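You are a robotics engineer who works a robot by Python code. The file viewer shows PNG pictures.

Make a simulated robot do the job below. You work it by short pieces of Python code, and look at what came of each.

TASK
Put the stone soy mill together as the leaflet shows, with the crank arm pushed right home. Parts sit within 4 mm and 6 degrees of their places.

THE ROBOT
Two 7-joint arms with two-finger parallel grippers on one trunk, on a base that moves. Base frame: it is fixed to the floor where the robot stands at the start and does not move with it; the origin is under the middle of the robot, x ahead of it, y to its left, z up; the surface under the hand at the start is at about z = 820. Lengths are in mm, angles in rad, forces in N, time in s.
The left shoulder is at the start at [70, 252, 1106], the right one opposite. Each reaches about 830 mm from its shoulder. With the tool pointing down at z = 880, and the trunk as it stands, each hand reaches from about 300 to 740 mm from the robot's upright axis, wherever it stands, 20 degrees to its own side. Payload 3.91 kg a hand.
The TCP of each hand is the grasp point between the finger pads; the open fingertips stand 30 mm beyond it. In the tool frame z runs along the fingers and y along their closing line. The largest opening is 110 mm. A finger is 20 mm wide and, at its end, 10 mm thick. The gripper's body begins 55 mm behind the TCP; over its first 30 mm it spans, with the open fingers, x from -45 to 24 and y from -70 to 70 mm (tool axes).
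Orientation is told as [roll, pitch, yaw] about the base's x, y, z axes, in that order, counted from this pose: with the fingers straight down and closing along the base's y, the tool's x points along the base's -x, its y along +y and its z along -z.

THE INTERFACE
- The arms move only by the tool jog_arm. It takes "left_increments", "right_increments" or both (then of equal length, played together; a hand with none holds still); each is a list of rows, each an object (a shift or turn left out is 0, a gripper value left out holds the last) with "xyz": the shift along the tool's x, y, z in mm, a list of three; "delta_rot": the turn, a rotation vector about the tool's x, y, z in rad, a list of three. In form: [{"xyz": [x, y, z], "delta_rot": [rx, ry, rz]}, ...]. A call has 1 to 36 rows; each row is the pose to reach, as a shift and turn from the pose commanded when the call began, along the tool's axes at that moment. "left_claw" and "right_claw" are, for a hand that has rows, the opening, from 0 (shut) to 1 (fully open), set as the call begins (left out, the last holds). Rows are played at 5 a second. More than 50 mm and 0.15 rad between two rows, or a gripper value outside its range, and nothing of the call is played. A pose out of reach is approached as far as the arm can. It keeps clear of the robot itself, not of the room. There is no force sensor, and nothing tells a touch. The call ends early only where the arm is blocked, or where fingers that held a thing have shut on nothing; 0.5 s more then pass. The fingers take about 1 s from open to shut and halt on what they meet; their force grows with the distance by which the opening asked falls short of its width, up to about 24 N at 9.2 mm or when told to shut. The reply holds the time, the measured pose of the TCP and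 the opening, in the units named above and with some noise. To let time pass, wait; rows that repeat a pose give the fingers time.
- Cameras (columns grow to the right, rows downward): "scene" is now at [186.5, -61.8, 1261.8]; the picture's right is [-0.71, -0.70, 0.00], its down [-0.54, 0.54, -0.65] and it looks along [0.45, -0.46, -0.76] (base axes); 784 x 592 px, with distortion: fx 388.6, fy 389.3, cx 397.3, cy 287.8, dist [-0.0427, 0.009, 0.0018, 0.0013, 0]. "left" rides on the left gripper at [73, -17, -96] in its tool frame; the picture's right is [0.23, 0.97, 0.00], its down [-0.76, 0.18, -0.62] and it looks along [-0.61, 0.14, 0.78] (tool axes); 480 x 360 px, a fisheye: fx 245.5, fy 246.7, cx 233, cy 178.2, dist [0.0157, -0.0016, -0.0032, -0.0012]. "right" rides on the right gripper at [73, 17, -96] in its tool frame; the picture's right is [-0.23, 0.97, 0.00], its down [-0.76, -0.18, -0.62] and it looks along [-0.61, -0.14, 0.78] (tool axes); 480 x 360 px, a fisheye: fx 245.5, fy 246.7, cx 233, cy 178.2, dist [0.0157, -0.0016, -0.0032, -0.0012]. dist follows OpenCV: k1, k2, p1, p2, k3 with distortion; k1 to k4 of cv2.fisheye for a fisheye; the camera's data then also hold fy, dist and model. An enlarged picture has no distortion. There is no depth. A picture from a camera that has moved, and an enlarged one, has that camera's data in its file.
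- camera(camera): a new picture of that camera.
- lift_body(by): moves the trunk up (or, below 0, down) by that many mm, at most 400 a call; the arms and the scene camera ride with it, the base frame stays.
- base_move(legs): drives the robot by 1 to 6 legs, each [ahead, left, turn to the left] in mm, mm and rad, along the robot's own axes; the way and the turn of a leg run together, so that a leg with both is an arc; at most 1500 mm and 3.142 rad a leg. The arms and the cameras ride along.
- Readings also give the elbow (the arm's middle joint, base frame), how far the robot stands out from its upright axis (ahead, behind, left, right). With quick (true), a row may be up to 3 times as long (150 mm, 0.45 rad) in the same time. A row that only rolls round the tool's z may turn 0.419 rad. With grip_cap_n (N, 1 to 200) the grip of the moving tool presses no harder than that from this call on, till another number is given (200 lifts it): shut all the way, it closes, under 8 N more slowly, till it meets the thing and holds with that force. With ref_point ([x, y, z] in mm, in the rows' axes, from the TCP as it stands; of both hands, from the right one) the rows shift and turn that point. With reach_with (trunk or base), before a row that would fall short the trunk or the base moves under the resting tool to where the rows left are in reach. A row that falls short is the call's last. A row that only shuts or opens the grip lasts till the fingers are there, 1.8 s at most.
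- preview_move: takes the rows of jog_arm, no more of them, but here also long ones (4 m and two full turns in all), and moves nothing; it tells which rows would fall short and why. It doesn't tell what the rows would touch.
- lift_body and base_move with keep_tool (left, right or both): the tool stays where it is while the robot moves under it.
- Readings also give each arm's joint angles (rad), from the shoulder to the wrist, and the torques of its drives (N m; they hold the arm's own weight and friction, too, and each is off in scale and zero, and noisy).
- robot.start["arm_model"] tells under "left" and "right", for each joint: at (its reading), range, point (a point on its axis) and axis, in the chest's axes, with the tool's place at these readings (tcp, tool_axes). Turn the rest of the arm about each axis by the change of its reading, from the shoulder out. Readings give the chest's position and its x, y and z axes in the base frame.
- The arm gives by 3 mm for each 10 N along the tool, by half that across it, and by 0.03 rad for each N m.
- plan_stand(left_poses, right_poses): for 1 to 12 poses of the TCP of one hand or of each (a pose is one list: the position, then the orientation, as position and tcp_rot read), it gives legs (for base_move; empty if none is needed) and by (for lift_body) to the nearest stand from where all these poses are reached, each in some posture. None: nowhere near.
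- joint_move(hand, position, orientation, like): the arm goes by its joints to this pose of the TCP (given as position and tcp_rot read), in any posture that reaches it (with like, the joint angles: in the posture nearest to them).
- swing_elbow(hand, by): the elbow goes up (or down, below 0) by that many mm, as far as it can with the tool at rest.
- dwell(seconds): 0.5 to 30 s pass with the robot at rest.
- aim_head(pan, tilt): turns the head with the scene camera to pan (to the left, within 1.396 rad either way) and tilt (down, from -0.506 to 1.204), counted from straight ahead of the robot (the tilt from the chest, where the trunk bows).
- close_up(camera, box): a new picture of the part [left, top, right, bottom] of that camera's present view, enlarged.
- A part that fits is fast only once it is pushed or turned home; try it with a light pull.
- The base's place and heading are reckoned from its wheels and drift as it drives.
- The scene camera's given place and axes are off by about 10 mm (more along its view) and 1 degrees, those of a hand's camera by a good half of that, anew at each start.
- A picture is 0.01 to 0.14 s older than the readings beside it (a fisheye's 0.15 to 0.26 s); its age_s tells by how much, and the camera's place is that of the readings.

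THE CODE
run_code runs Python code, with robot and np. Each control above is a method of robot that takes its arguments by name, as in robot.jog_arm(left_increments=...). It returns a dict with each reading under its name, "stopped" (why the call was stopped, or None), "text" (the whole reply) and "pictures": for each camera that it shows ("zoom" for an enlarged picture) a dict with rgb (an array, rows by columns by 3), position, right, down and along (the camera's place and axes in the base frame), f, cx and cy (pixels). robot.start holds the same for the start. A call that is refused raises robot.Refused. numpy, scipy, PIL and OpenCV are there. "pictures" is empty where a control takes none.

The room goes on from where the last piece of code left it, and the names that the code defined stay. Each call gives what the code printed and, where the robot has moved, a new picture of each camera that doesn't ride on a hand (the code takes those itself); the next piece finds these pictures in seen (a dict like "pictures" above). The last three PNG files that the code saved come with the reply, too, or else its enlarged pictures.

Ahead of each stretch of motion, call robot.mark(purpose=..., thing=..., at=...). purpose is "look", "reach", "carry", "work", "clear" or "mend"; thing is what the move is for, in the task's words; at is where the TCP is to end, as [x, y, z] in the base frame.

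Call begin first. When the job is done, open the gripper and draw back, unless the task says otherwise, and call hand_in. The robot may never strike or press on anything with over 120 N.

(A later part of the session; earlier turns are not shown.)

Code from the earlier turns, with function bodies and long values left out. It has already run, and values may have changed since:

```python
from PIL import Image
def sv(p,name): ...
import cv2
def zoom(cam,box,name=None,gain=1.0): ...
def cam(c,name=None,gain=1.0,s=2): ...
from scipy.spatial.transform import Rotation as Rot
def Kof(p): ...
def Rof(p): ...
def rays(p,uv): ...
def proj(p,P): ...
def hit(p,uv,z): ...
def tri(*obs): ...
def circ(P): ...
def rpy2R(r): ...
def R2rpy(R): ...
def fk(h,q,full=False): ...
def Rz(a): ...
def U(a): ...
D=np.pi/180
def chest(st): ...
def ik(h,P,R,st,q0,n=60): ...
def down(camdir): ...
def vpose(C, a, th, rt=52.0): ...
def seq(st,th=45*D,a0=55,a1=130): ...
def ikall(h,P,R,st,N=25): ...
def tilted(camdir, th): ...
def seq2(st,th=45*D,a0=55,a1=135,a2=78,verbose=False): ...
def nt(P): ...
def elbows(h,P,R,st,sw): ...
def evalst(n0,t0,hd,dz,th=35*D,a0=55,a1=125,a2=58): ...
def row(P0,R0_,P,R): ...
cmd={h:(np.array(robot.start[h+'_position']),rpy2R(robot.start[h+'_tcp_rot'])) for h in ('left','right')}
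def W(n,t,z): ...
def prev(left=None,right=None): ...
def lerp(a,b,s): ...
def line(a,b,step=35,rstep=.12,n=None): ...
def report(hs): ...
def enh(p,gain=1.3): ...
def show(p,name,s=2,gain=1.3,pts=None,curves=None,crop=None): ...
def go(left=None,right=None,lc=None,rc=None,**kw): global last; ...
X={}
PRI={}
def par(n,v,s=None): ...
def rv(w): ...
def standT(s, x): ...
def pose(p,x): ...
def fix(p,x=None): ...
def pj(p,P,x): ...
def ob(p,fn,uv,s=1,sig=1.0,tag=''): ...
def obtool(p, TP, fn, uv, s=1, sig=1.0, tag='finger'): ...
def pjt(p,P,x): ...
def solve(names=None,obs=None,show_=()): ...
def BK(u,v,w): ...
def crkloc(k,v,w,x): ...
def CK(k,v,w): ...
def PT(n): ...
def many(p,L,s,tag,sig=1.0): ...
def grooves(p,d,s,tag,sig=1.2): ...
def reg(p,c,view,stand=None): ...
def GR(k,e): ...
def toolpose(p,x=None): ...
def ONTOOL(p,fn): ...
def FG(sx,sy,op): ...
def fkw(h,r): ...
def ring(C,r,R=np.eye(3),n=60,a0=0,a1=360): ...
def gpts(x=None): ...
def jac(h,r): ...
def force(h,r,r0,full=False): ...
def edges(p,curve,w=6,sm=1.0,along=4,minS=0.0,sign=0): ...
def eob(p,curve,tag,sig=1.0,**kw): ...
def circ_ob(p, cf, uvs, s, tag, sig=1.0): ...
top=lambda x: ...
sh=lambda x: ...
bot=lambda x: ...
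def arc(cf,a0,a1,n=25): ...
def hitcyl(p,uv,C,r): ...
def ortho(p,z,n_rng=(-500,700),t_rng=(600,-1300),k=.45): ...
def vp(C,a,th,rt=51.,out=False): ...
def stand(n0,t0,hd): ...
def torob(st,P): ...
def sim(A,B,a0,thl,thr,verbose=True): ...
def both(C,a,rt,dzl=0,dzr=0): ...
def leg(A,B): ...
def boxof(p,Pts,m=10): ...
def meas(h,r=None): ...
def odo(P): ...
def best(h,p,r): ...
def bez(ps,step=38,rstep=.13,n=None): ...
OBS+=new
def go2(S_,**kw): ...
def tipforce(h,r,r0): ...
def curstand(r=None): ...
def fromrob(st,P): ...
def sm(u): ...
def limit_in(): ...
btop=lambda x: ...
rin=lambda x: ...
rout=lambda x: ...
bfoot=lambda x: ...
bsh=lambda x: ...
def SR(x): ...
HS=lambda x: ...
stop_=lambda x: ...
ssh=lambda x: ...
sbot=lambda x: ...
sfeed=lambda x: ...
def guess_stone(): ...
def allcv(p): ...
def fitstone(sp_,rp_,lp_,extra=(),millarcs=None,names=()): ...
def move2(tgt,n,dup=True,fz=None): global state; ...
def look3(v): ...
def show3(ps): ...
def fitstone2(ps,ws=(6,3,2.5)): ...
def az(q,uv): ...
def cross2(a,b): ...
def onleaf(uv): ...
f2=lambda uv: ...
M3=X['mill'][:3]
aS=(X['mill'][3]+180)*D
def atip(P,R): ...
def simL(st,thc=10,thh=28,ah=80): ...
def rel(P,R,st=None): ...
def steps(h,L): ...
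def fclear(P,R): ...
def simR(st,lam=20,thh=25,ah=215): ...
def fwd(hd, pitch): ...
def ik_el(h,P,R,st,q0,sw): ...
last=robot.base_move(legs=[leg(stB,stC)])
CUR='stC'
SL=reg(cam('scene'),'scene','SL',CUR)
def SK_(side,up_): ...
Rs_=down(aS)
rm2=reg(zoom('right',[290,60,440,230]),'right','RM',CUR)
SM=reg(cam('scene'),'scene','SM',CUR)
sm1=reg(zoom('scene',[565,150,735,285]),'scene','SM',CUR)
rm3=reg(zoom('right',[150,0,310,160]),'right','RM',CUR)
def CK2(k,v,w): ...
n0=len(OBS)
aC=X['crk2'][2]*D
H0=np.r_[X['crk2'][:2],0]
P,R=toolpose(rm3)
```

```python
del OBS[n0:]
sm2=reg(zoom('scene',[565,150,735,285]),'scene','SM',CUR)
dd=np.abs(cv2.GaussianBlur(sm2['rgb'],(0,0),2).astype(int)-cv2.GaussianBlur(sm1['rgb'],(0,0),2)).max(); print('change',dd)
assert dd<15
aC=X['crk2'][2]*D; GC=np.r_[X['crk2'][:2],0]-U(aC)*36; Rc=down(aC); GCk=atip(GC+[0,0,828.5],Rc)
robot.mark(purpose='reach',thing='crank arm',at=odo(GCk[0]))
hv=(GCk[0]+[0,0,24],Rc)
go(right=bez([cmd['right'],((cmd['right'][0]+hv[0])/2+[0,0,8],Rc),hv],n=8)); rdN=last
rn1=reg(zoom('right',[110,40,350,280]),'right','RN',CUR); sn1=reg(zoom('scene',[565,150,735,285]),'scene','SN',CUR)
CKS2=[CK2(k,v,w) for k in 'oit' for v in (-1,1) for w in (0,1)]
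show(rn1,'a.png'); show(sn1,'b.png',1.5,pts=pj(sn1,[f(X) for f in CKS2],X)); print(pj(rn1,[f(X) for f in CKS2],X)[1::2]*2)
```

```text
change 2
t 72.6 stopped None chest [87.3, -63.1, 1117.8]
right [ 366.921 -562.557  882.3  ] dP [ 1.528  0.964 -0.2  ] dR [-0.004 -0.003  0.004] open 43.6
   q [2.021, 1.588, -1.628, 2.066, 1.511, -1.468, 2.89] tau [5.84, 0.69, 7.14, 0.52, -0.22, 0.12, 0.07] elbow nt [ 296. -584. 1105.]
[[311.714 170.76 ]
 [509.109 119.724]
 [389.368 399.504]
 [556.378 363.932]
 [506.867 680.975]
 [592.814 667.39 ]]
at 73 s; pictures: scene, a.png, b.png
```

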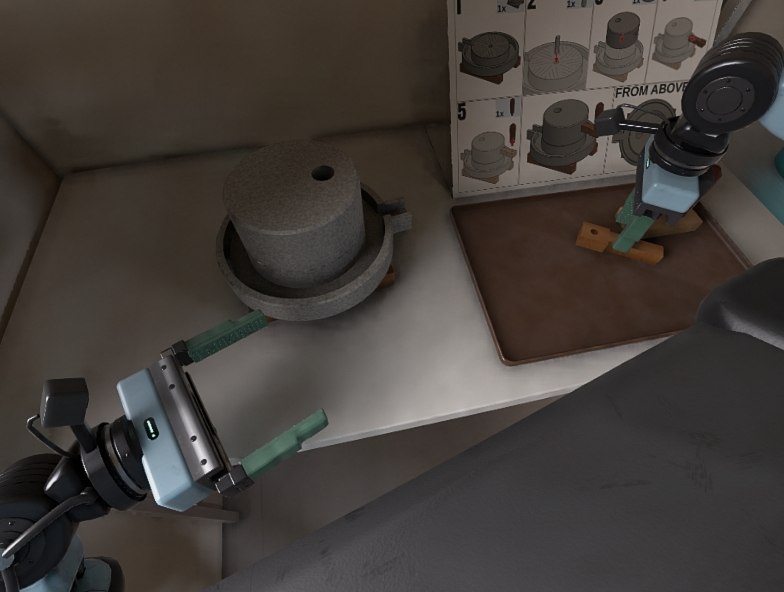

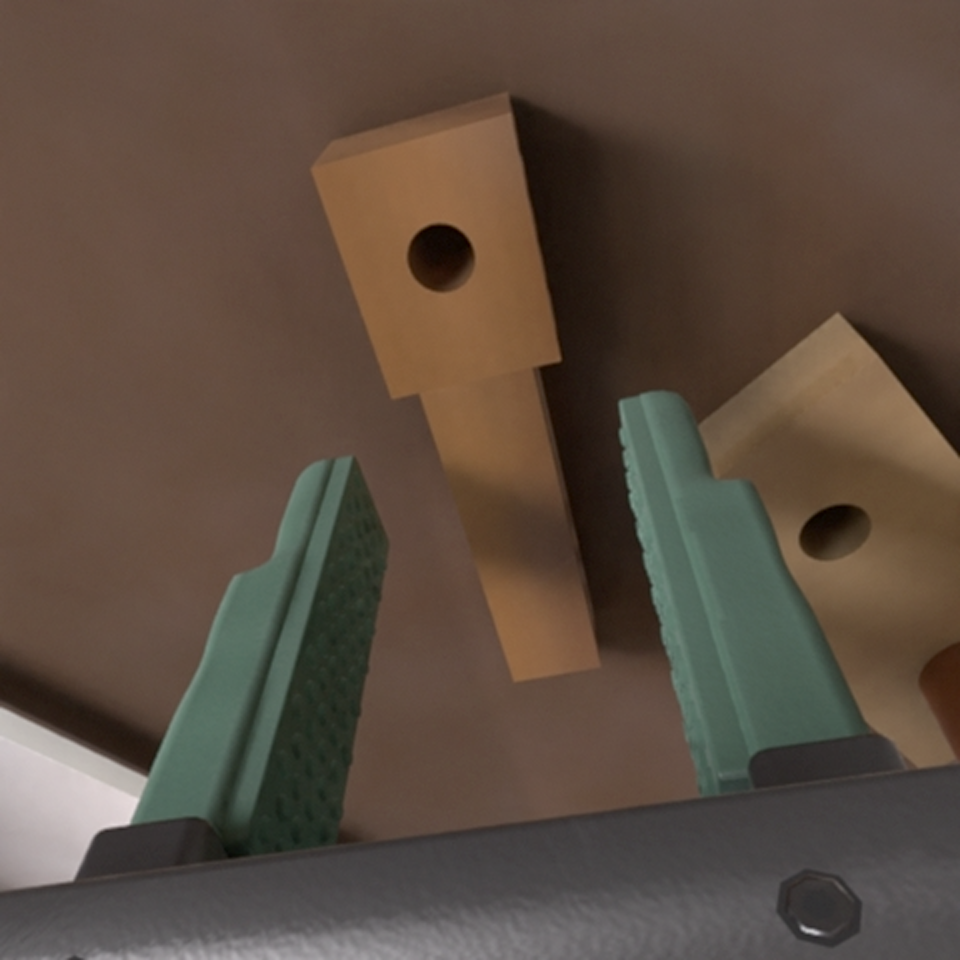

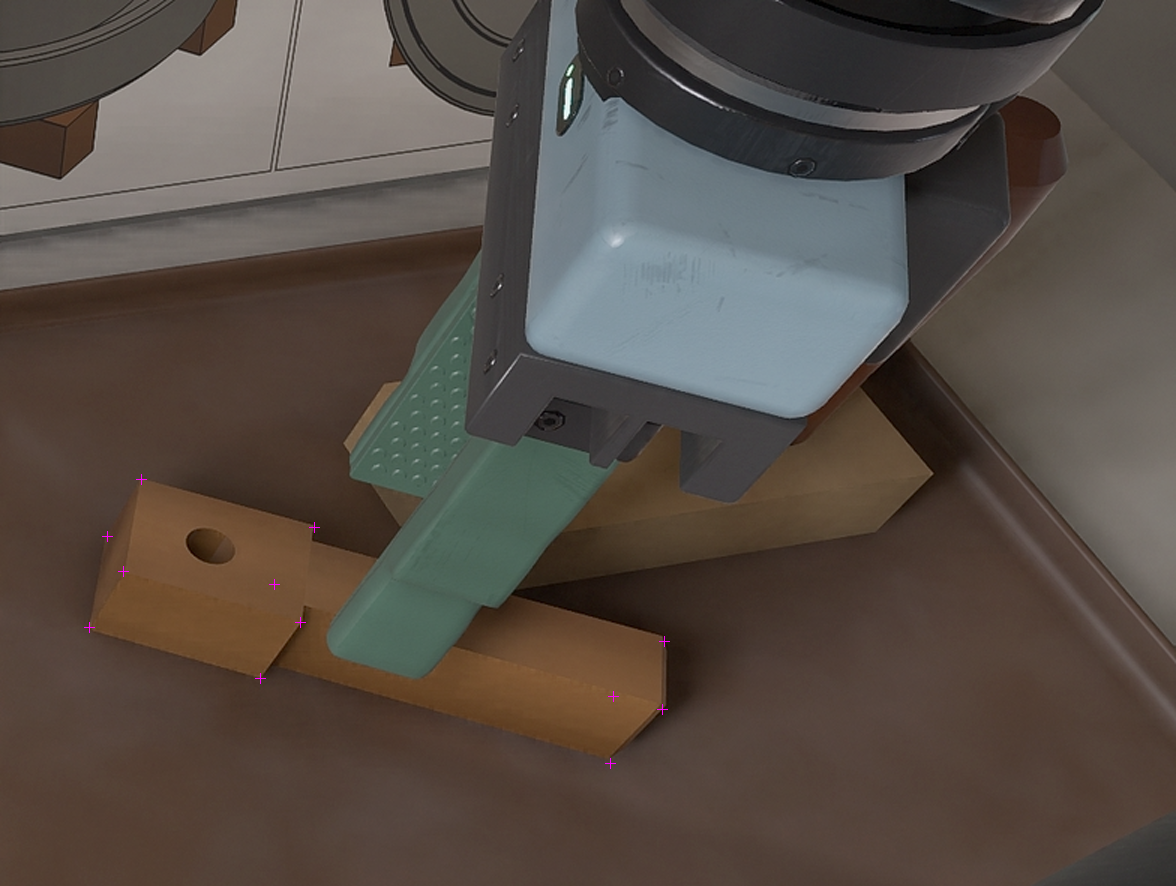

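```python
n0=len(OBS)
many(sm1,[(BK(1,1,1),(384,384)),(BK(1,-1,1),(497,543)),(BK(-1,-1,1),(933,473)),(BK(1,1,0),(344,443)),(BK(-1,-1,0),(876,532)),(PT('hnd'),(1023,116)),
 (CK2('o',1,1),(140,479)),(CK2('o',-1,1),(124,573)),(CK2('i',1,1),(313,525)),(CK2('i',-1,1),(302,622)),(CK2('o',-1,0),(89,628)),(CK2('i',-1,0),(261,678)),(CK2('h',0,1),(210,546)),(CK2('t',1,1),(662,636)),(CK2('t',-1,0),(611,757))],1.5,'sm1',1.3)
many(rn1,[(CK2('o',-1,1),(312,170)),(CK2('o',1,1),(511,116)),(CK2('o',1,0),(509,92)),(CK2('o',-1,0),(332,140)),(CK2('i',1,1),(561,361)),(CK2('i',-1,1),(392,399)),(CK2('h',0,1),(441,258)),(CK2('t',1,1),(600,667)),(CK2('t',-1,1),(514,683))],2,'rn1',1.0)
solve(['crk2','v_SM','v_RN'],OBS[n0:],show_=('crk2','v_SM','v_RN'))
aC=X['crk2'][2]*D; GC=np.r_[X['crk2'][:2],0]-U(aC)*35; Rc=down(aC); GCk=atip(GC+[0,0,828.0],Rc)
P,R=toolpose(rn1); print(P-cmd['right'][0],Rot.from_matrix(R@cmd['right'][1].T).as_rotvec(),GCk[0]-P)
assert np.linalg.norm((GCk[0]-P)[:2])<4
cmd['right']=(P,R)
route=[GCk,(GCk[0]+[0,0,60],Rc),(W(560,-200,1040),down(aS-5*D)),(W(580,50,1040),down(aS+3*D)),atip(M3+U(aS)*160+[0,0,95],Rs_),atip(M3+U(aS)*150+[0,0,33],Rs_),atip(M3+U(aS)*80+[0,0,33],Rs_)]
t_=prev(right=route); print(t_); assert t_.startswith('every')
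go(right=bez([cmd['right'],(GCk[0]+[0,0,12],Rc),GCk],n=4))
sn2=zoom('scene',[565,150,735,285]); 
ch=np.abs(cv2.GaussianBlur(sn2['rgb'],(0,0),2).astype(int)-cv2.GaussianBlur(sn1['rgb'],(0,0),2))[300:460,40:180].mean(); print('crank change',ch)
assert ch<5
go(right=[cmd['right']],rc=0.0); rdO=last
ro1=reg(zoom('right',[110,40,350,280]),'right','RO',CUR); so1=reg(zoom('scene',[565,150,735,285]),'scene','SO',CUR)
show(ro1,'a.png'); show(so1,'b.png',1.5)
```

```text
{'sm1': (30, 0.48), 'rn1': (18, 0.51)}
crk2 [ 394.99 -543.07   37.27] +- [0.248 0.309 0.147]
v_SM [ 0.03 -0.48 -0.07  0.    0.    0.  ] +- [0.575 0.533 0.644 0.001 0.001 0.001]
v_RN [ 0.8  -0.1   0.94 -0.    0.   -0.  ] +- [0.359 0.29  0.404 0.001 0.001 0.001]
[ 1.842 -1.277  0.896] [-0.004 -0.     0.007] [ -0.094   0.532 -25.396]
every row is in reach
t 73.7 stopped None chest [87.3, -63.1, 1117.8]
right [ 365.808 -563.745  857.8  ] dP [-1.333  0.521 -0.2  ] dR [-0.005 -0.001 -0.01 ] open 43.6
   q [1.969, 1.581, -1.658, 2.059, 1.473, -1.396, 2.896] tau [6.05, 0.83, 7.15, 0.53, -0.24, 0.1, 0.09] elbow nt [ 301. -582. 1104.]
crank change 1.0309672619047618
t 74.5 stopped None chest [87.3, -63.1, 1117.8]
right [ 365.808 -563.745  858.   ] dP [-1.333  0.521  0.   ] dR [ 0.002 -0.005 -0.009] open 19.2
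   q [1.969, 1.583, -1.658, 2.058, 1.478, -1.391, 2.89] tau [5.9, 0.56, 7.12, 0.85, -0.19, 0.1, 0.08] elbow nt [ 298. -585. 1104.]
at 75 s; pictures: scene, a.png, b.png
```

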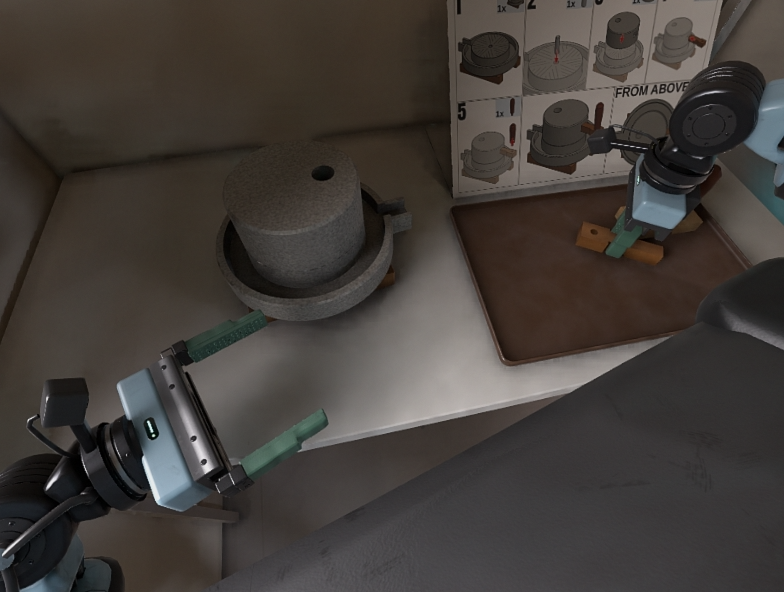

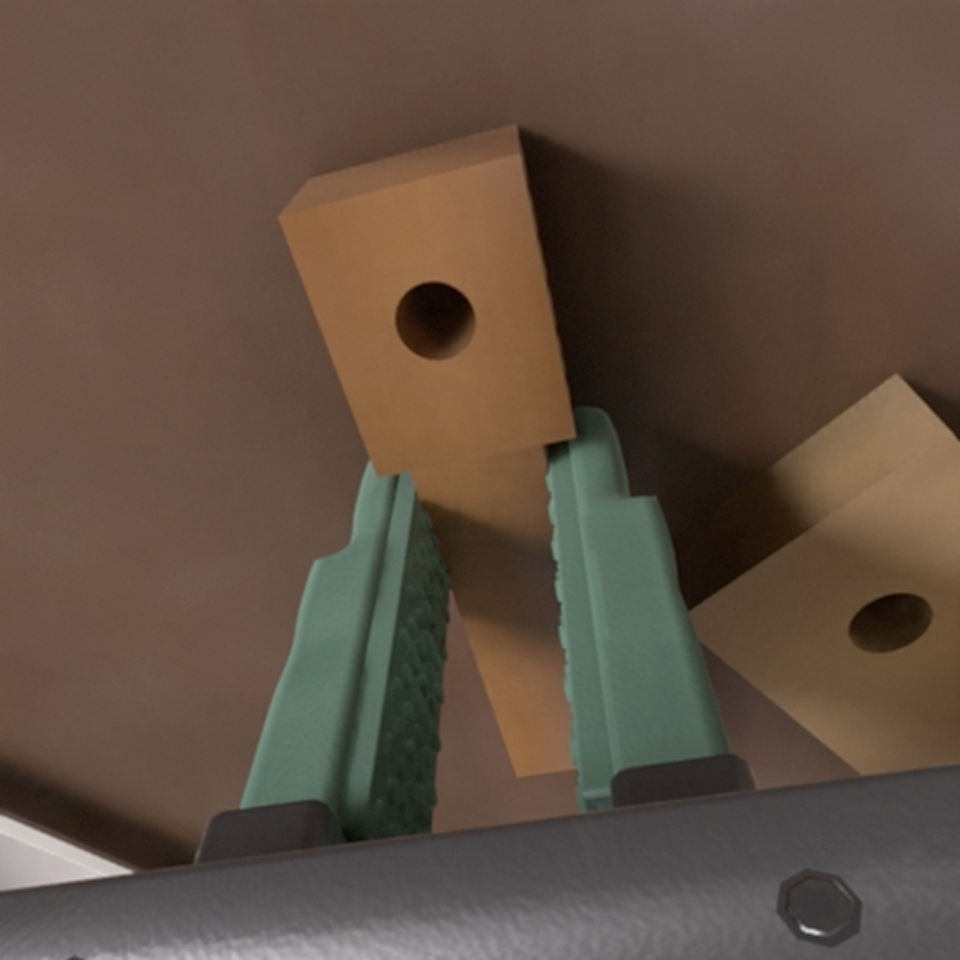

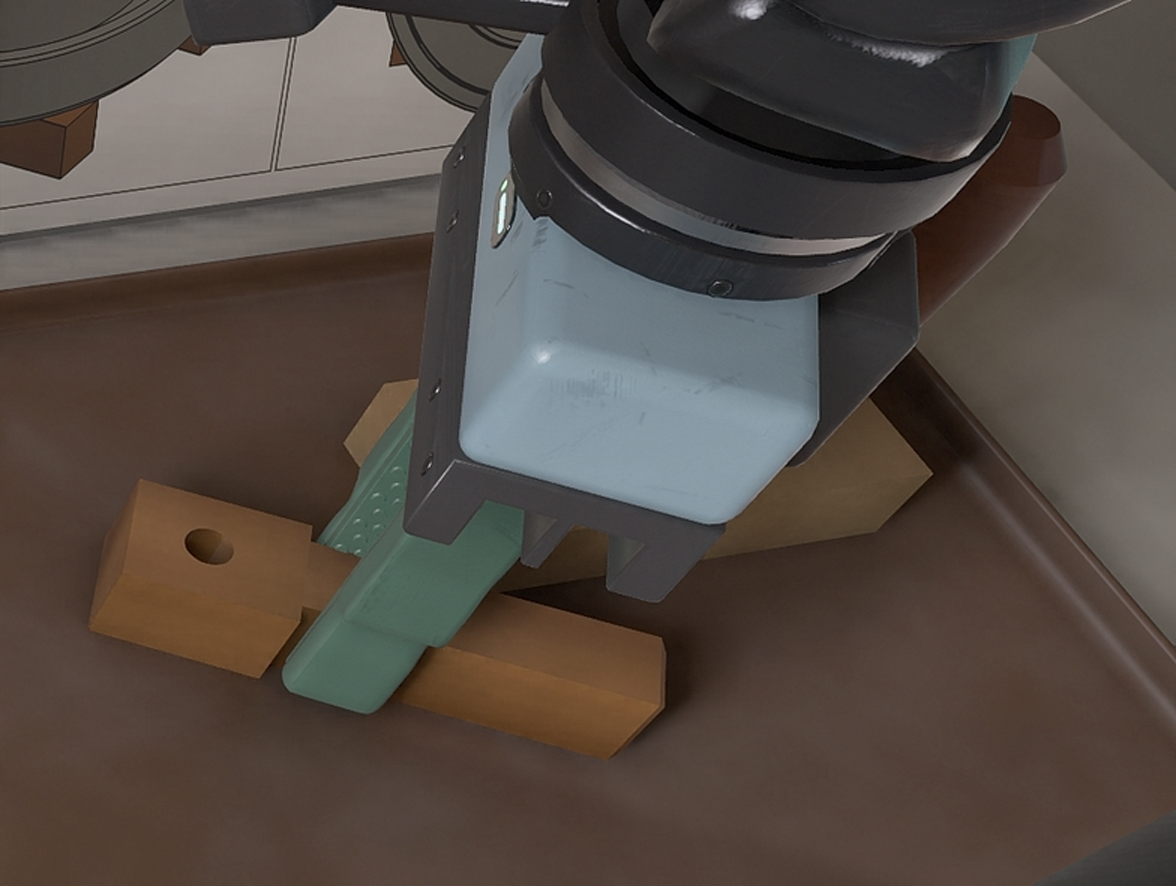

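```python
FLIP=np.diag([1.,-1,-1])
par('cih',[35,0,33.5,0,0,0],[3,1,1.5,.01,.02,.01])
def CT(k,v,w): return lambda x:x['cih'][:3]+rv(x['cih'][3:])@FLIP@crkloc(k,v,w,x)
n0=len(OBS)
for fn,uv in [(CT('o',-1,1),(278,217)),(CT('o',1,1),(521,153)),(CT('o',1,0),(517,124)),(CT('o',-1,0),(308,179)),(CT('i',1,1),(577,436)),(CT('i',-1,1),(379,478)),(CT('h',0,1),(436,321)),(CT('t',-1,1),(517,777))]: obtool(ro1,None,fn,uv,2,1.0,'cih')
solve(['cih'],OBS[n0:]); print(X['cih'])
aS=(X['sp'][5]+180-360)*D; Rs_=down(aS); SC=X['sp'][:3].copy()
zins=SC[2]+29.4+X['cih'][2]
def at_r(r,dz=0): return (np.r_[(SC+U(aS)*r)[:2],zins+dz],Rs_)
robot.mark(purpose='carry',thing='crank arm',at=odo(at_r(148)[0]))
g=cmd['right']
Rp=bez([g,(g[0]+[0,10,170],down(aC+12*D)),(W(555,-250,1070),down(aS+2*D)),(W(575,120,1070),down(aS+3*D)),(at_r(185,100)[0],Rs_),(at_r(158,70)[0],Rs_),at_r(148,4)],step=44)
def ckclear(P,R):
    Q=P+np.array([CT(k,v,0)(X) for k in 'oit' for v in(-1,1)])@R.T; r_=np.linalg.norm(Q[:,:2]-SC[:2],axis=1)-75; h_=Q[:,2]-971
    return round(float(np.hypot(np.maximum(r_,0),np.maximum(h_,0)).min()))
print(len(Rp),steps('right',Rp),[ckclear(*p) for p in Rp]); t_=prev(right=Rp+[at_r(80)]); print(t_)
assert t_.startswith('every') and min(ckclear(*p) for p in Rp)>=10
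go(right=Rp); rdP=last
rp1=reg(zoom('right',[110,40,350,280]),'right','RP',CUR); rp2=reg(zoom('right',[205,190,295,280]),'right','RP',CUR)
lp1=reg(zoom('left',[0,45,40,95]),'left','LP',CUR); sp1=reg(zoom('scene',[90,130,330,330]),'scene','SP',CUR)
show(rp1,'a.png',2,1.7,curves=allcv(rp1)); show(rp2,'b.png',2,1.8); show(sp1,'c.png',1.3,1.7)
```

```text
{'cih': (16, 0.28)}
cih [35.13 -0.12 32.7   0.   -0.   -0.  ] +- [0.193 0.156 0.452 0.007 0.006 0.003]
[35.131 -0.118 32.7    0.005 -0.003 -0.001]
25 (np.float64(40.9), 0.088) [305, 302, 296, 281, 256, 223, 188, 150, 112, 78, 52, 48, 51, 54, 54, 53, 50, 43, 33, 22, 18, 16, 14, 14, 13]
every row is in reach
t 79.9 stopped None chest [87.1, -63.3, 1115.9]
right [597.742 -34.061 971.2  ] dP [ 1.675  0.088 -0.506] dR [ 0.004  0.    -0.003] open 19.2
   q [2.232, -0.115, -1.644, 0.99, 1.749, -1.576, 2.772] tau [17.95, 0.41, 5.92, -0.98, -0.19, 0.08, 0.08] elbow nt [ 483. -118. 1152.]
at 80 s; pictures: scene, a.png, b.png, c.png
```

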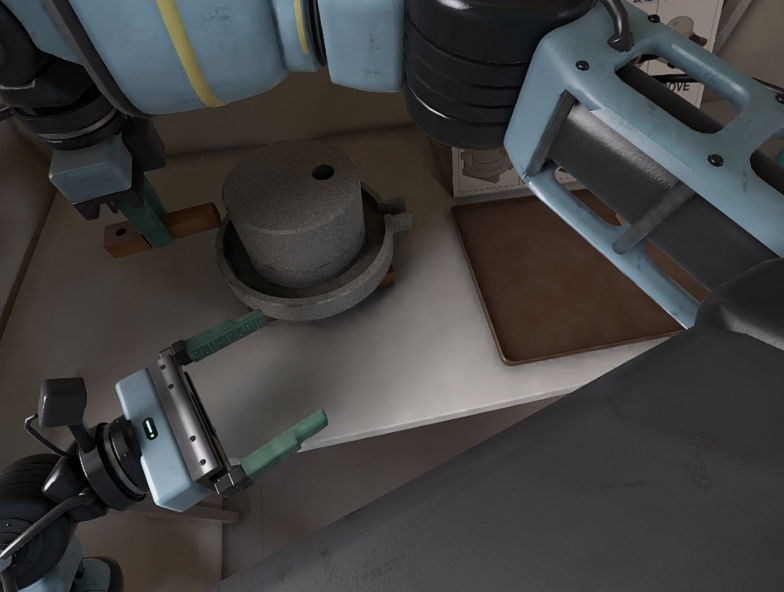

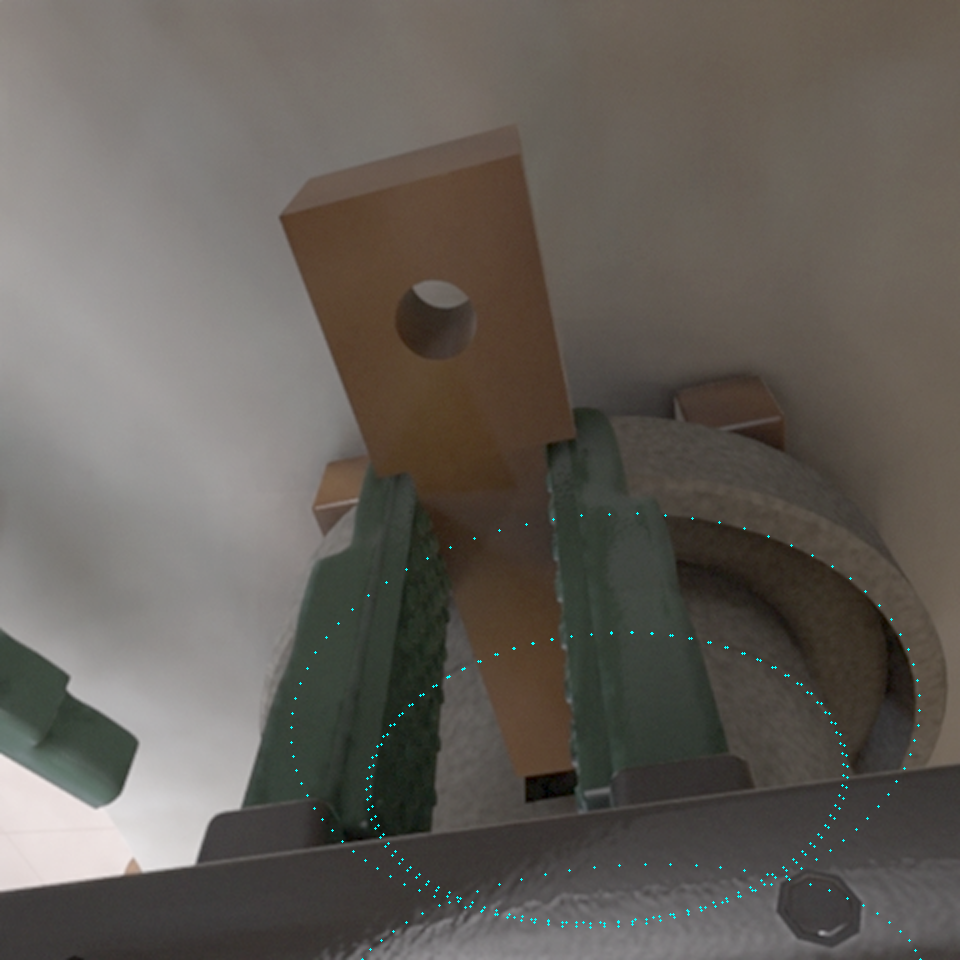

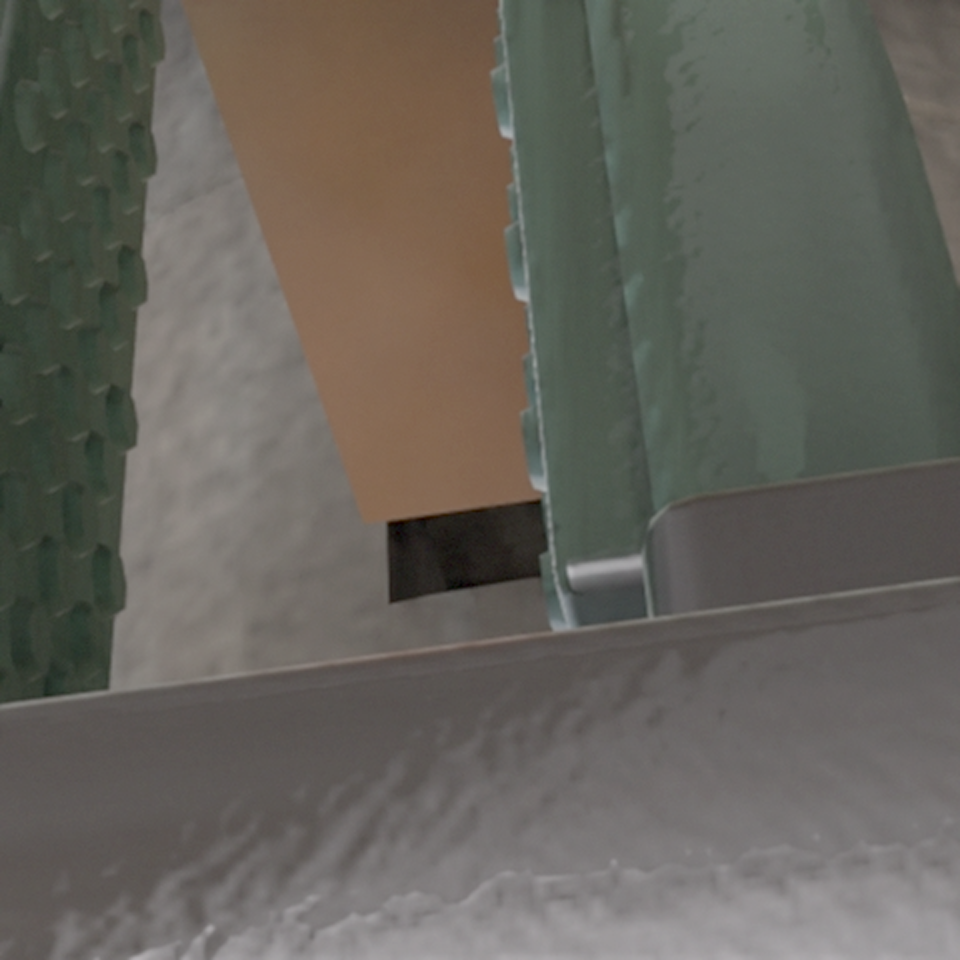

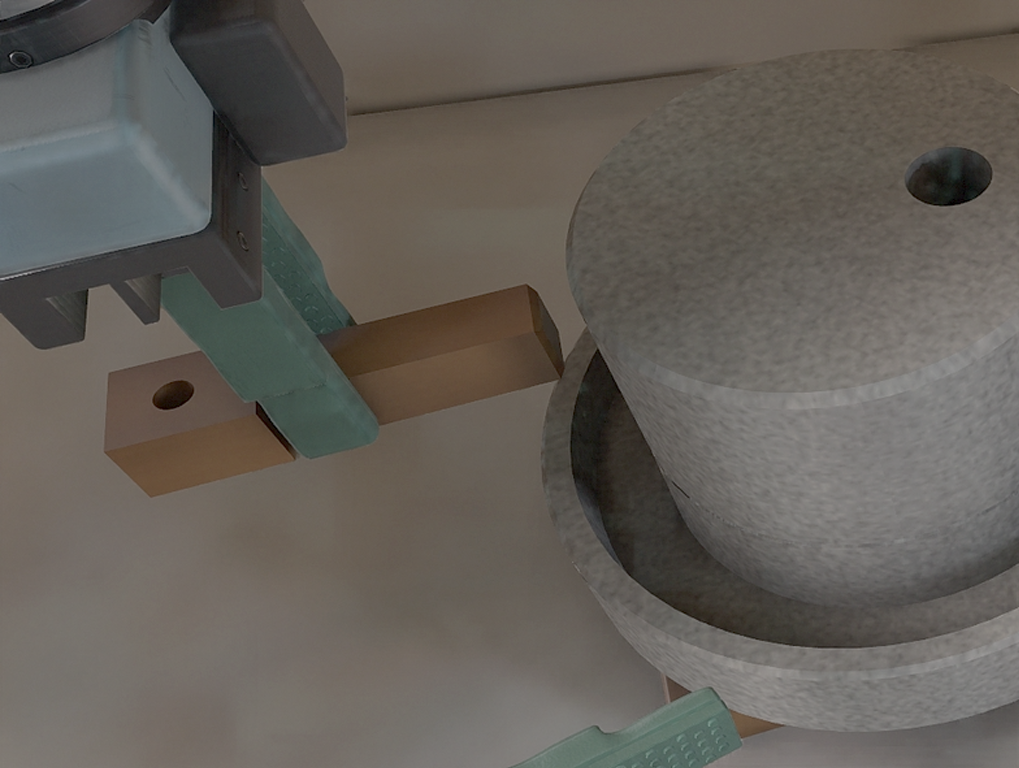

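```python
lp2=reg(zoom('left',[0,10,160,170]),'left','LP',CUR)
show(lp1,'a.png',2,1.7); show(lp2,'b.png',2,1.7,curves=allcv(lp2))
```

```text
at 80 s; pictures: a.png, b.png
```

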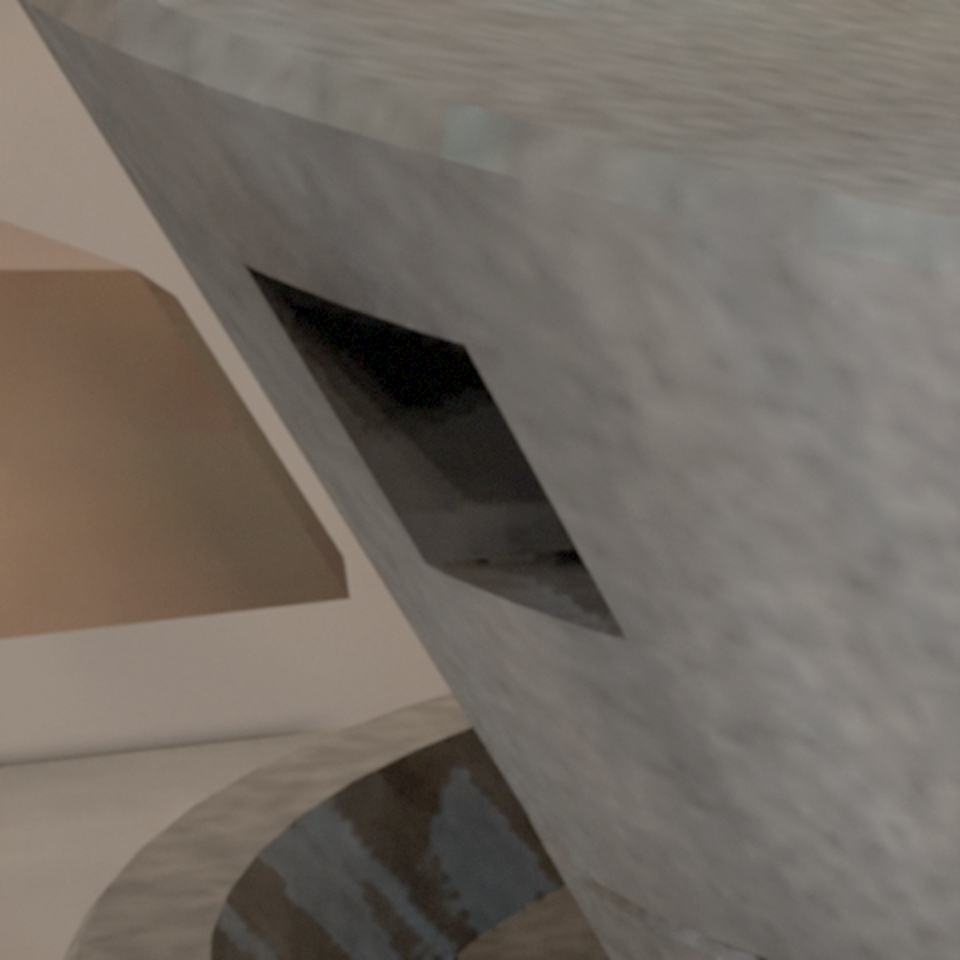

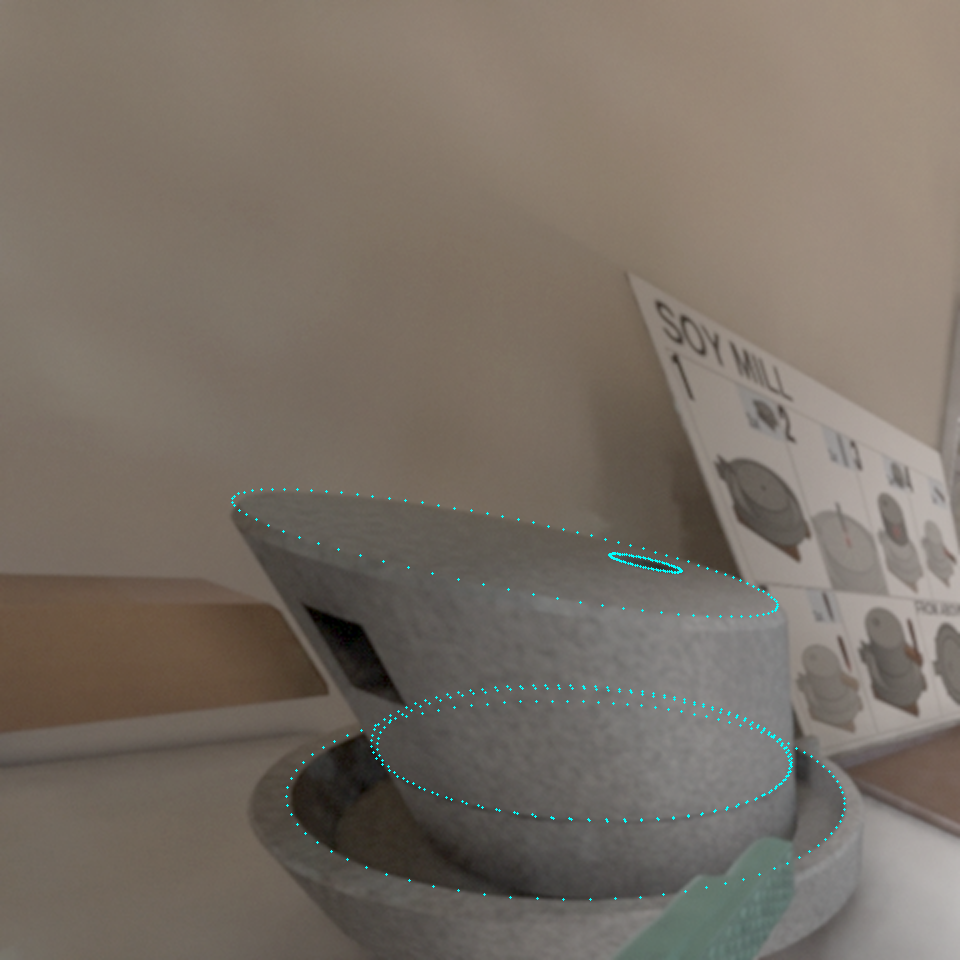

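```python
n0=len(OBS)
many(lp1,[(ONTOOL(rp1,CT('t',-1,1)),(136,270)),(ONTOOL(rp1,CT('t',-1,0)),(348,597)),(SK_(-1,1),(244,263)),(SK_(1,1),(465,346)),(SK_(-1,0),(425,563)),(SK_(1,0),(626,639))],2,'lp1',1.5)
many(lp2,[(ONTOOL(rp1,CT('t',1,1)),(194,578))],2,'lp1',1.5)
many(sp1,[(ONTOOL(rp1,CT(*k)),uv) for k,uv in [(('t',1,1),(527,284)),(('t',-1,1),(534,333)),(('t',-1,0),(560,378)),(('o',1,1),(108,373)),(('o',-1,1),(105,451)),(('o',-1,0),(150,497)),(('h',0,1),(173,395)),(('i',-1,0),(296,461))]],1.3,'sp1',1.0)
many(rp2,[(SK_(1,1),(389,604))],2,'rp2',1.0); obtool(rp2,None,CT('t',-1,1),(365,524),2,1.0,'rp2')
for fn,uv in [(CT('o',-1,1),(279,216)),(CT('o',1,1),(521,153)),(CT('o',1,0),(517,124)),(CT('o',-1,0),(308,179)),(CT('i',1,1),(577,436)),(CT('i',-1,1),(379,477)),(CT('h',0,1),(436,320))]: obtool(rp1,None,fn,uv,2,1.0,'cih')
A=[(sp1,stop_,-30,60),(sp1,stop_,120,210),(sp1,sfeed,0,340),(sp1,rin,100,200),(rp1,rin,-5,65),(lp2,stop_,-60,40),(lp2,stop_,90,190),(lp2,rin,100,190)]
PRI['crkd']=(X['crkd'].copy(),np.ones(6)*.3)
for w in (4,2.5):
    new=[eob(p,arc(cf,a_,b_,12),p['_c'],1.0,w=w,along=2 if cf is sfeed else 4)[0] for p,cf,a_,b_ in A]
    solve(['sock','cih','crkd','v_SP','v_RP','v_LP'],new+OBS[n0:],show_=('sock','cih','crkd','v_SP','v_RP','v_LP') if w<3 else ('x',))
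def crankerr(p):
    P,R=toolpose(p); tip=np.mean([P+R@CT('t',v,w)(X) for v in(-1,1) for w in (0,1)],0); so=np.mean([SK_(v,w)(X) for v in(-1,1) for w in (0,1)],0)
    a=(X['sp'][5]+180+X['sock'][0])*D; Rk=R@rv(X['cih'][3:])@FLIP
    print('tip - socket (axial, lateral, up)',Rz(-a)@(tip-so),'rot',Rot.from_matrix(Rz(-a)@Rk).as_rotvec(),'socket dir',a/D-360); return P,R,tip,so,a
P,R,tip,so,aS2=crankerr(rp1)
```

```text
{'scene': (42, 0.57), 'right': (11, 0.7), 'left': (34, 0.8), 'lp1': (14, 0.87), 'sp1': (16, 0.9), 'rp2': (4, 0.84), 'cih': (14, 0.3)}
{'scene': (41, 0.48), 'right': (12, 0.78), 'left': (32, 0.64), 'lp1': (14, 0.86), 'sp1': (16, 0.91), 'rp2': (4, 0.7), 'cih': (14, 0.3)}
sock [ 0.14 10.04 29.56 49.95] +- [0.246 0.176 0.217 0.165]
cih [35.1  -0.09 33.12  0.   -0.01 -0.  ] +- [0.223 0.131 0.367 0.006 0.003 0.002]
crkd [16.86 21.13 15.04 10.08 19.69 94.92] +- [0.169 0.195 0.104 0.188 0.157 0.188]
v_SP [ 0.19 -0.59 -0.23 -0.   -0.    0.  ] +- [0.401 0.346 0.402 0.001 0.001 0.001]
v_RP [ 0.23 -0.27 -0.35  0.    0.    0.  ] +- [0.261 0.227 0.326 0.001 0.001 0.001]
v_LP [-0.59  0.31 -0.45  0.   -0.    0.  ] +- [0.4   0.28  0.322 0.001 0.001 0.001]
tip - socket (axial, lateral, up) [14.125 -1.518  4.25 ] rot [ 0.006  0.009 -0.002] socket dir 79.32456941314683
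at 80 s; pictures: none, as the robot has not moved
```

```python
Rk=rv(X['cih'][3:])@FLIP; Rins=Rz(aS2)@Rk.T; tiploc=np.mean([CT('t',v,w)(X) for v in(-1,1) for w in (0,1)],0)
def ins(gap,lat=0,up_=0): return (so+Rz(aS2)@[gap,lat,up_]-Rins@tiploc,Rins)
cmd['right']=(P,R)
go(right=bez([cmd['right'],ins(9),ins(4)],n=4)); rdQ=last
def lookins(v):
    return reg(zoom('right',[110,40,350,280]),'right','R'+v,CUR),reg(zoom('right',[205,190,295,280]),'right','R'+v,CUR),reg(zoom('left',[0,45,40,95]),'left','L'+v,CUR),reg(zoom('scene',[90,130,330,330]),'scene','S'+v,CUR)
pQ=lookins('Q'); show(pQ[1],'a.png',2,1.8); show(pQ[2],'b.png',2,1.8); show(pQ[3],'c.png',1.3,1.7)
```

```text
t 81.1 stopped None chest [87.0, -63.4, 1115.9]
right [592.933 -43.909 967.8  ] dP [-0.803  0.094 -0.449] dR [-0.001  0.001 -0.006] open 19.2
   q [2.227, -0.066, -1.642, 1.065, 1.738, -1.559, 2.798] tau [18.44, 0.0, 6.24, -0.98, -0.1, -0.03, 0.03] elbow nt [ 487. -135. 1154.]
at 81 s; pictures: scene, a.png, b.png, c.png
```

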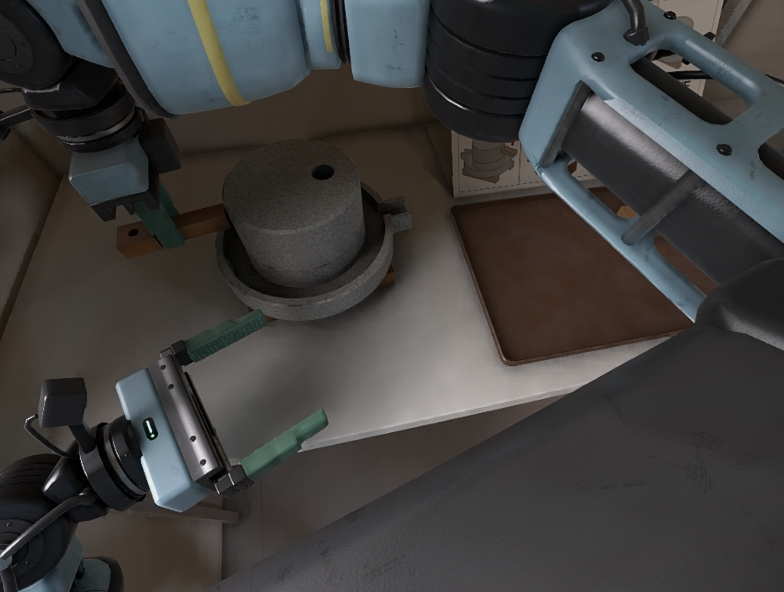

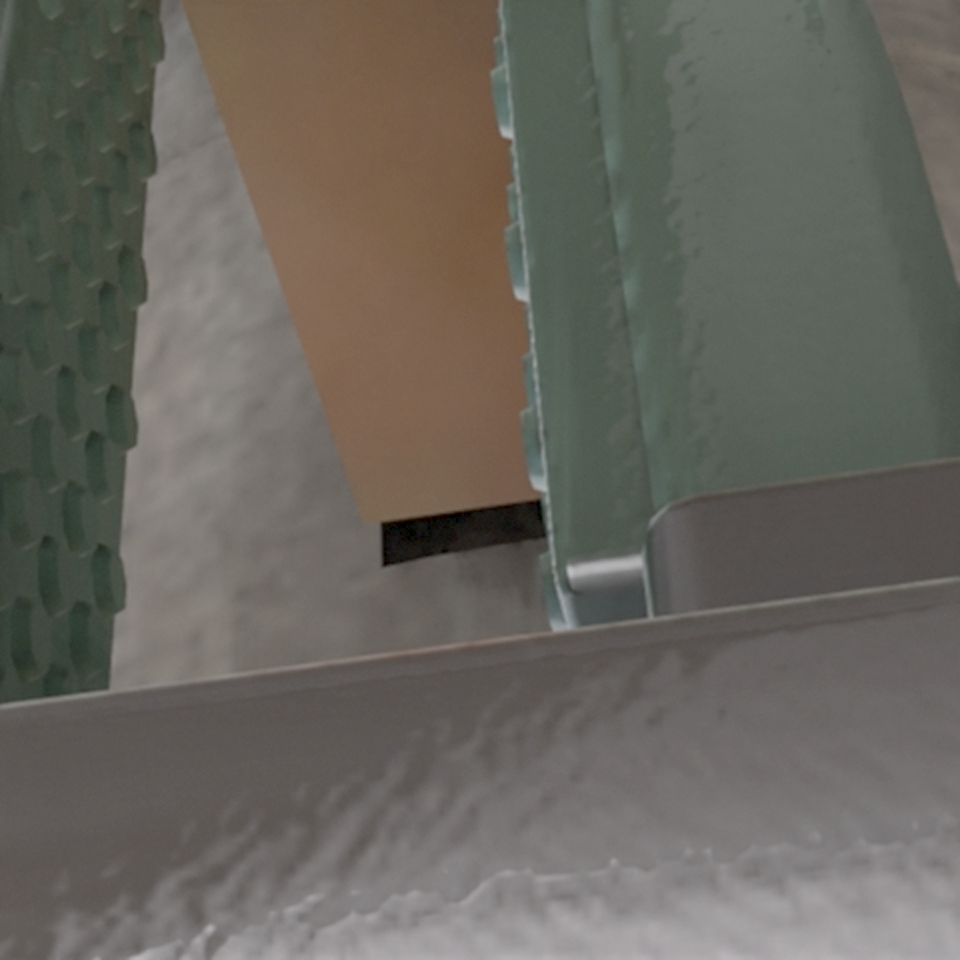

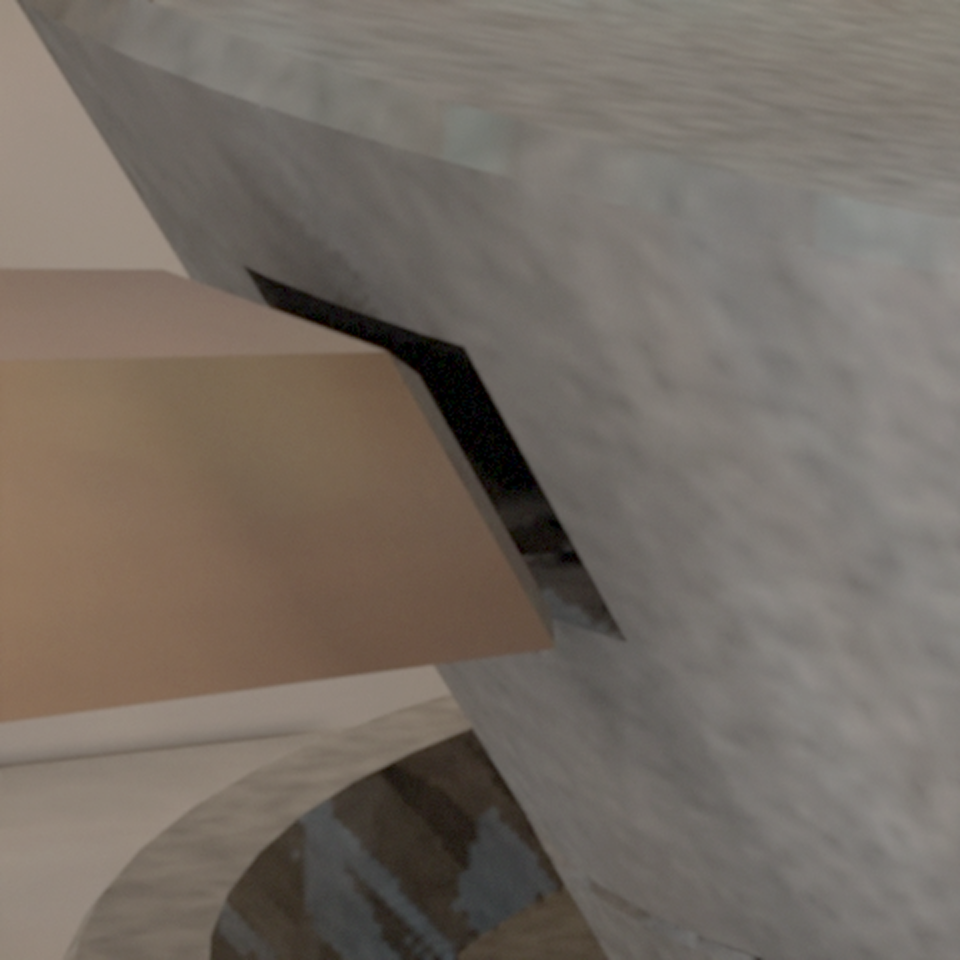

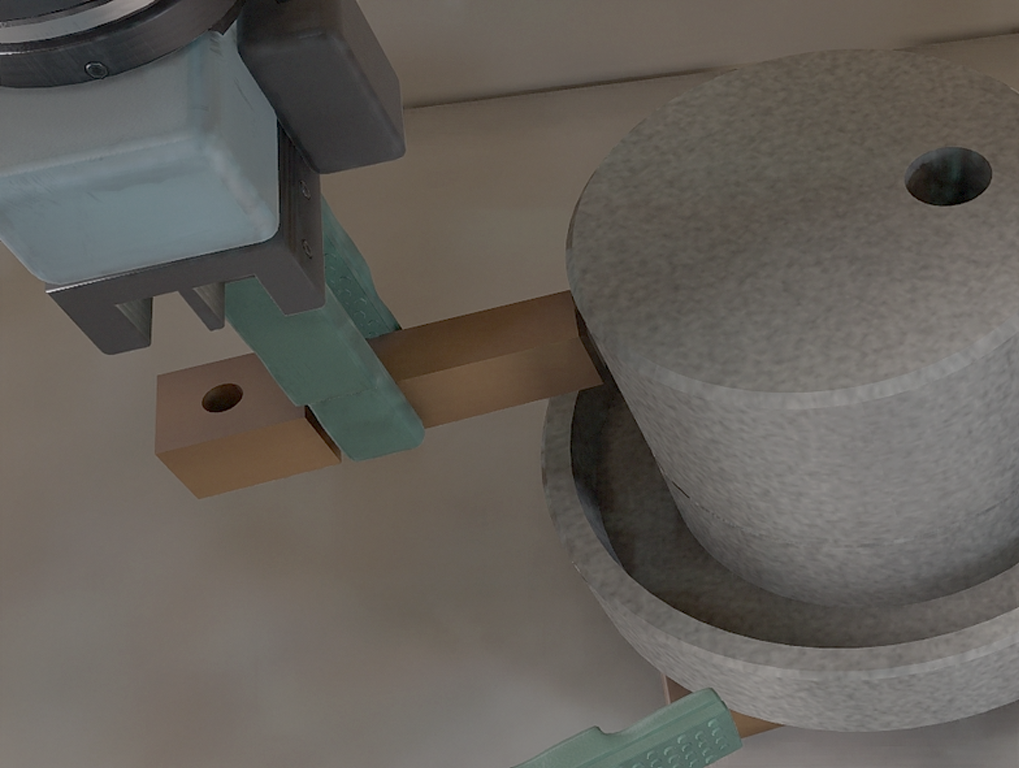

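```python
n0=len(OBS); r1,r2,l1,s1=pQ
many(l1,[(ONTOOL(r1,CT('t',-1,1)),(386,352)),(ONTOOL(r1,CT('t',-1,0)),(552,648)),(ONTOOL(r1,CT('t',1,1)),(165,270)),(SK_(-1,1),(244,266)),(SK_(1,1),(464,348)),(SK_(1,0),(626,641))],2,'l',1.5)
many(r2,[(SK_(1,1),(383,567))],2,'r',1.0)
many(s1,[(ONTOOL(r1,CT(*k)),uv) for k,uv in [(('t',-1,0),(602,384)),(('o',1,1),(157,376)),(('o',-1,1),(155,453)),(('o',-1,0),(198,499)),(('h',0,1),(222.5,398)),(('i',-1,0),(341,463))]],1.3,'s',1.0)
X['v_SQ']=X['v_SP'].copy(); X['v_LQ']=X['v_LP'].copy()
new=[eob(p,arc(cf,a_,b_,12),p['_c'],1.0,w=4,along=2 if cf is sfeed else 4)[0] for p,cf,a_,b_ in [(s1,stop_,-30,60),(s1,stop_,120,210),(s1,sfeed,0,340),(s1,rin,100,200),(r1,rin,-5,65)]]
solve(['v_SQ','v_RQ','v_LQ'],new+OBS[n0:],show_=('v_RQ',))
P,R,tip,so,aS2=crankerr(r1); e=Rz(-aS2)@(tip-so)
assert np.abs(e[1:]).max()<1.5
cmd['right']=(P,R)
robot.mark(purpose='work',thing='crank arm',at=odo(ins(-36)[0]))
go(right=[ins(g_) for g_ in (2.5,0,-3,-8,-14,-20,-25,-28,-29)]); rdR=last
def ckforce(r,r0): return Rz(-aS2)@force('right',r,r0)
print('force (axial out, lateral, up)',ckforce(rdR,rdQ))
pR=lookins('R'); show(pR[0],'a.png',2,1.8); show(pR[2],'b.png',1,1.8); show(pR[3],'c.png',1.3,1.7)
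```

```text
{'scene': (41, 0.71), 'right': (12, 0.88), 'l': (12, 0.97), 'r': (2, 1.99), 's': (12, 1.1)}
v_RQ [ 0.46 -0.07  0.03 -0.    0.    0.  ] +- [0.213 0.186 0.113 0.001 0.001 0.001]
tip - socket (axial, lateral, up) [ 4.192 -0.124 -0.01 ] rot [ 0.002  0.001 -0.002] socket dir 79.32456941314683
t 83.2 stopped None chest [86.8, -63.1, 1115.9]
right [587.773 -76.654 966.5  ] dP [ 0.15  -0.223 -1.749] dR [-0.002 -0.006 -0.007] open 19.2
   q [2.229, 0.042, -1.637, 1.201, 1.724, -1.557, 2.826] tau [18.48, 1.57, 6.61, -1.05, -0.61, -0.05, -0.02] elbow nt [ 498. -166. 1153.]
force (axial out, lateral, up) [ 0.789  2.142 -0.75 ]
at 83 s; pictures: scene, a.png, b.png, c.png
```

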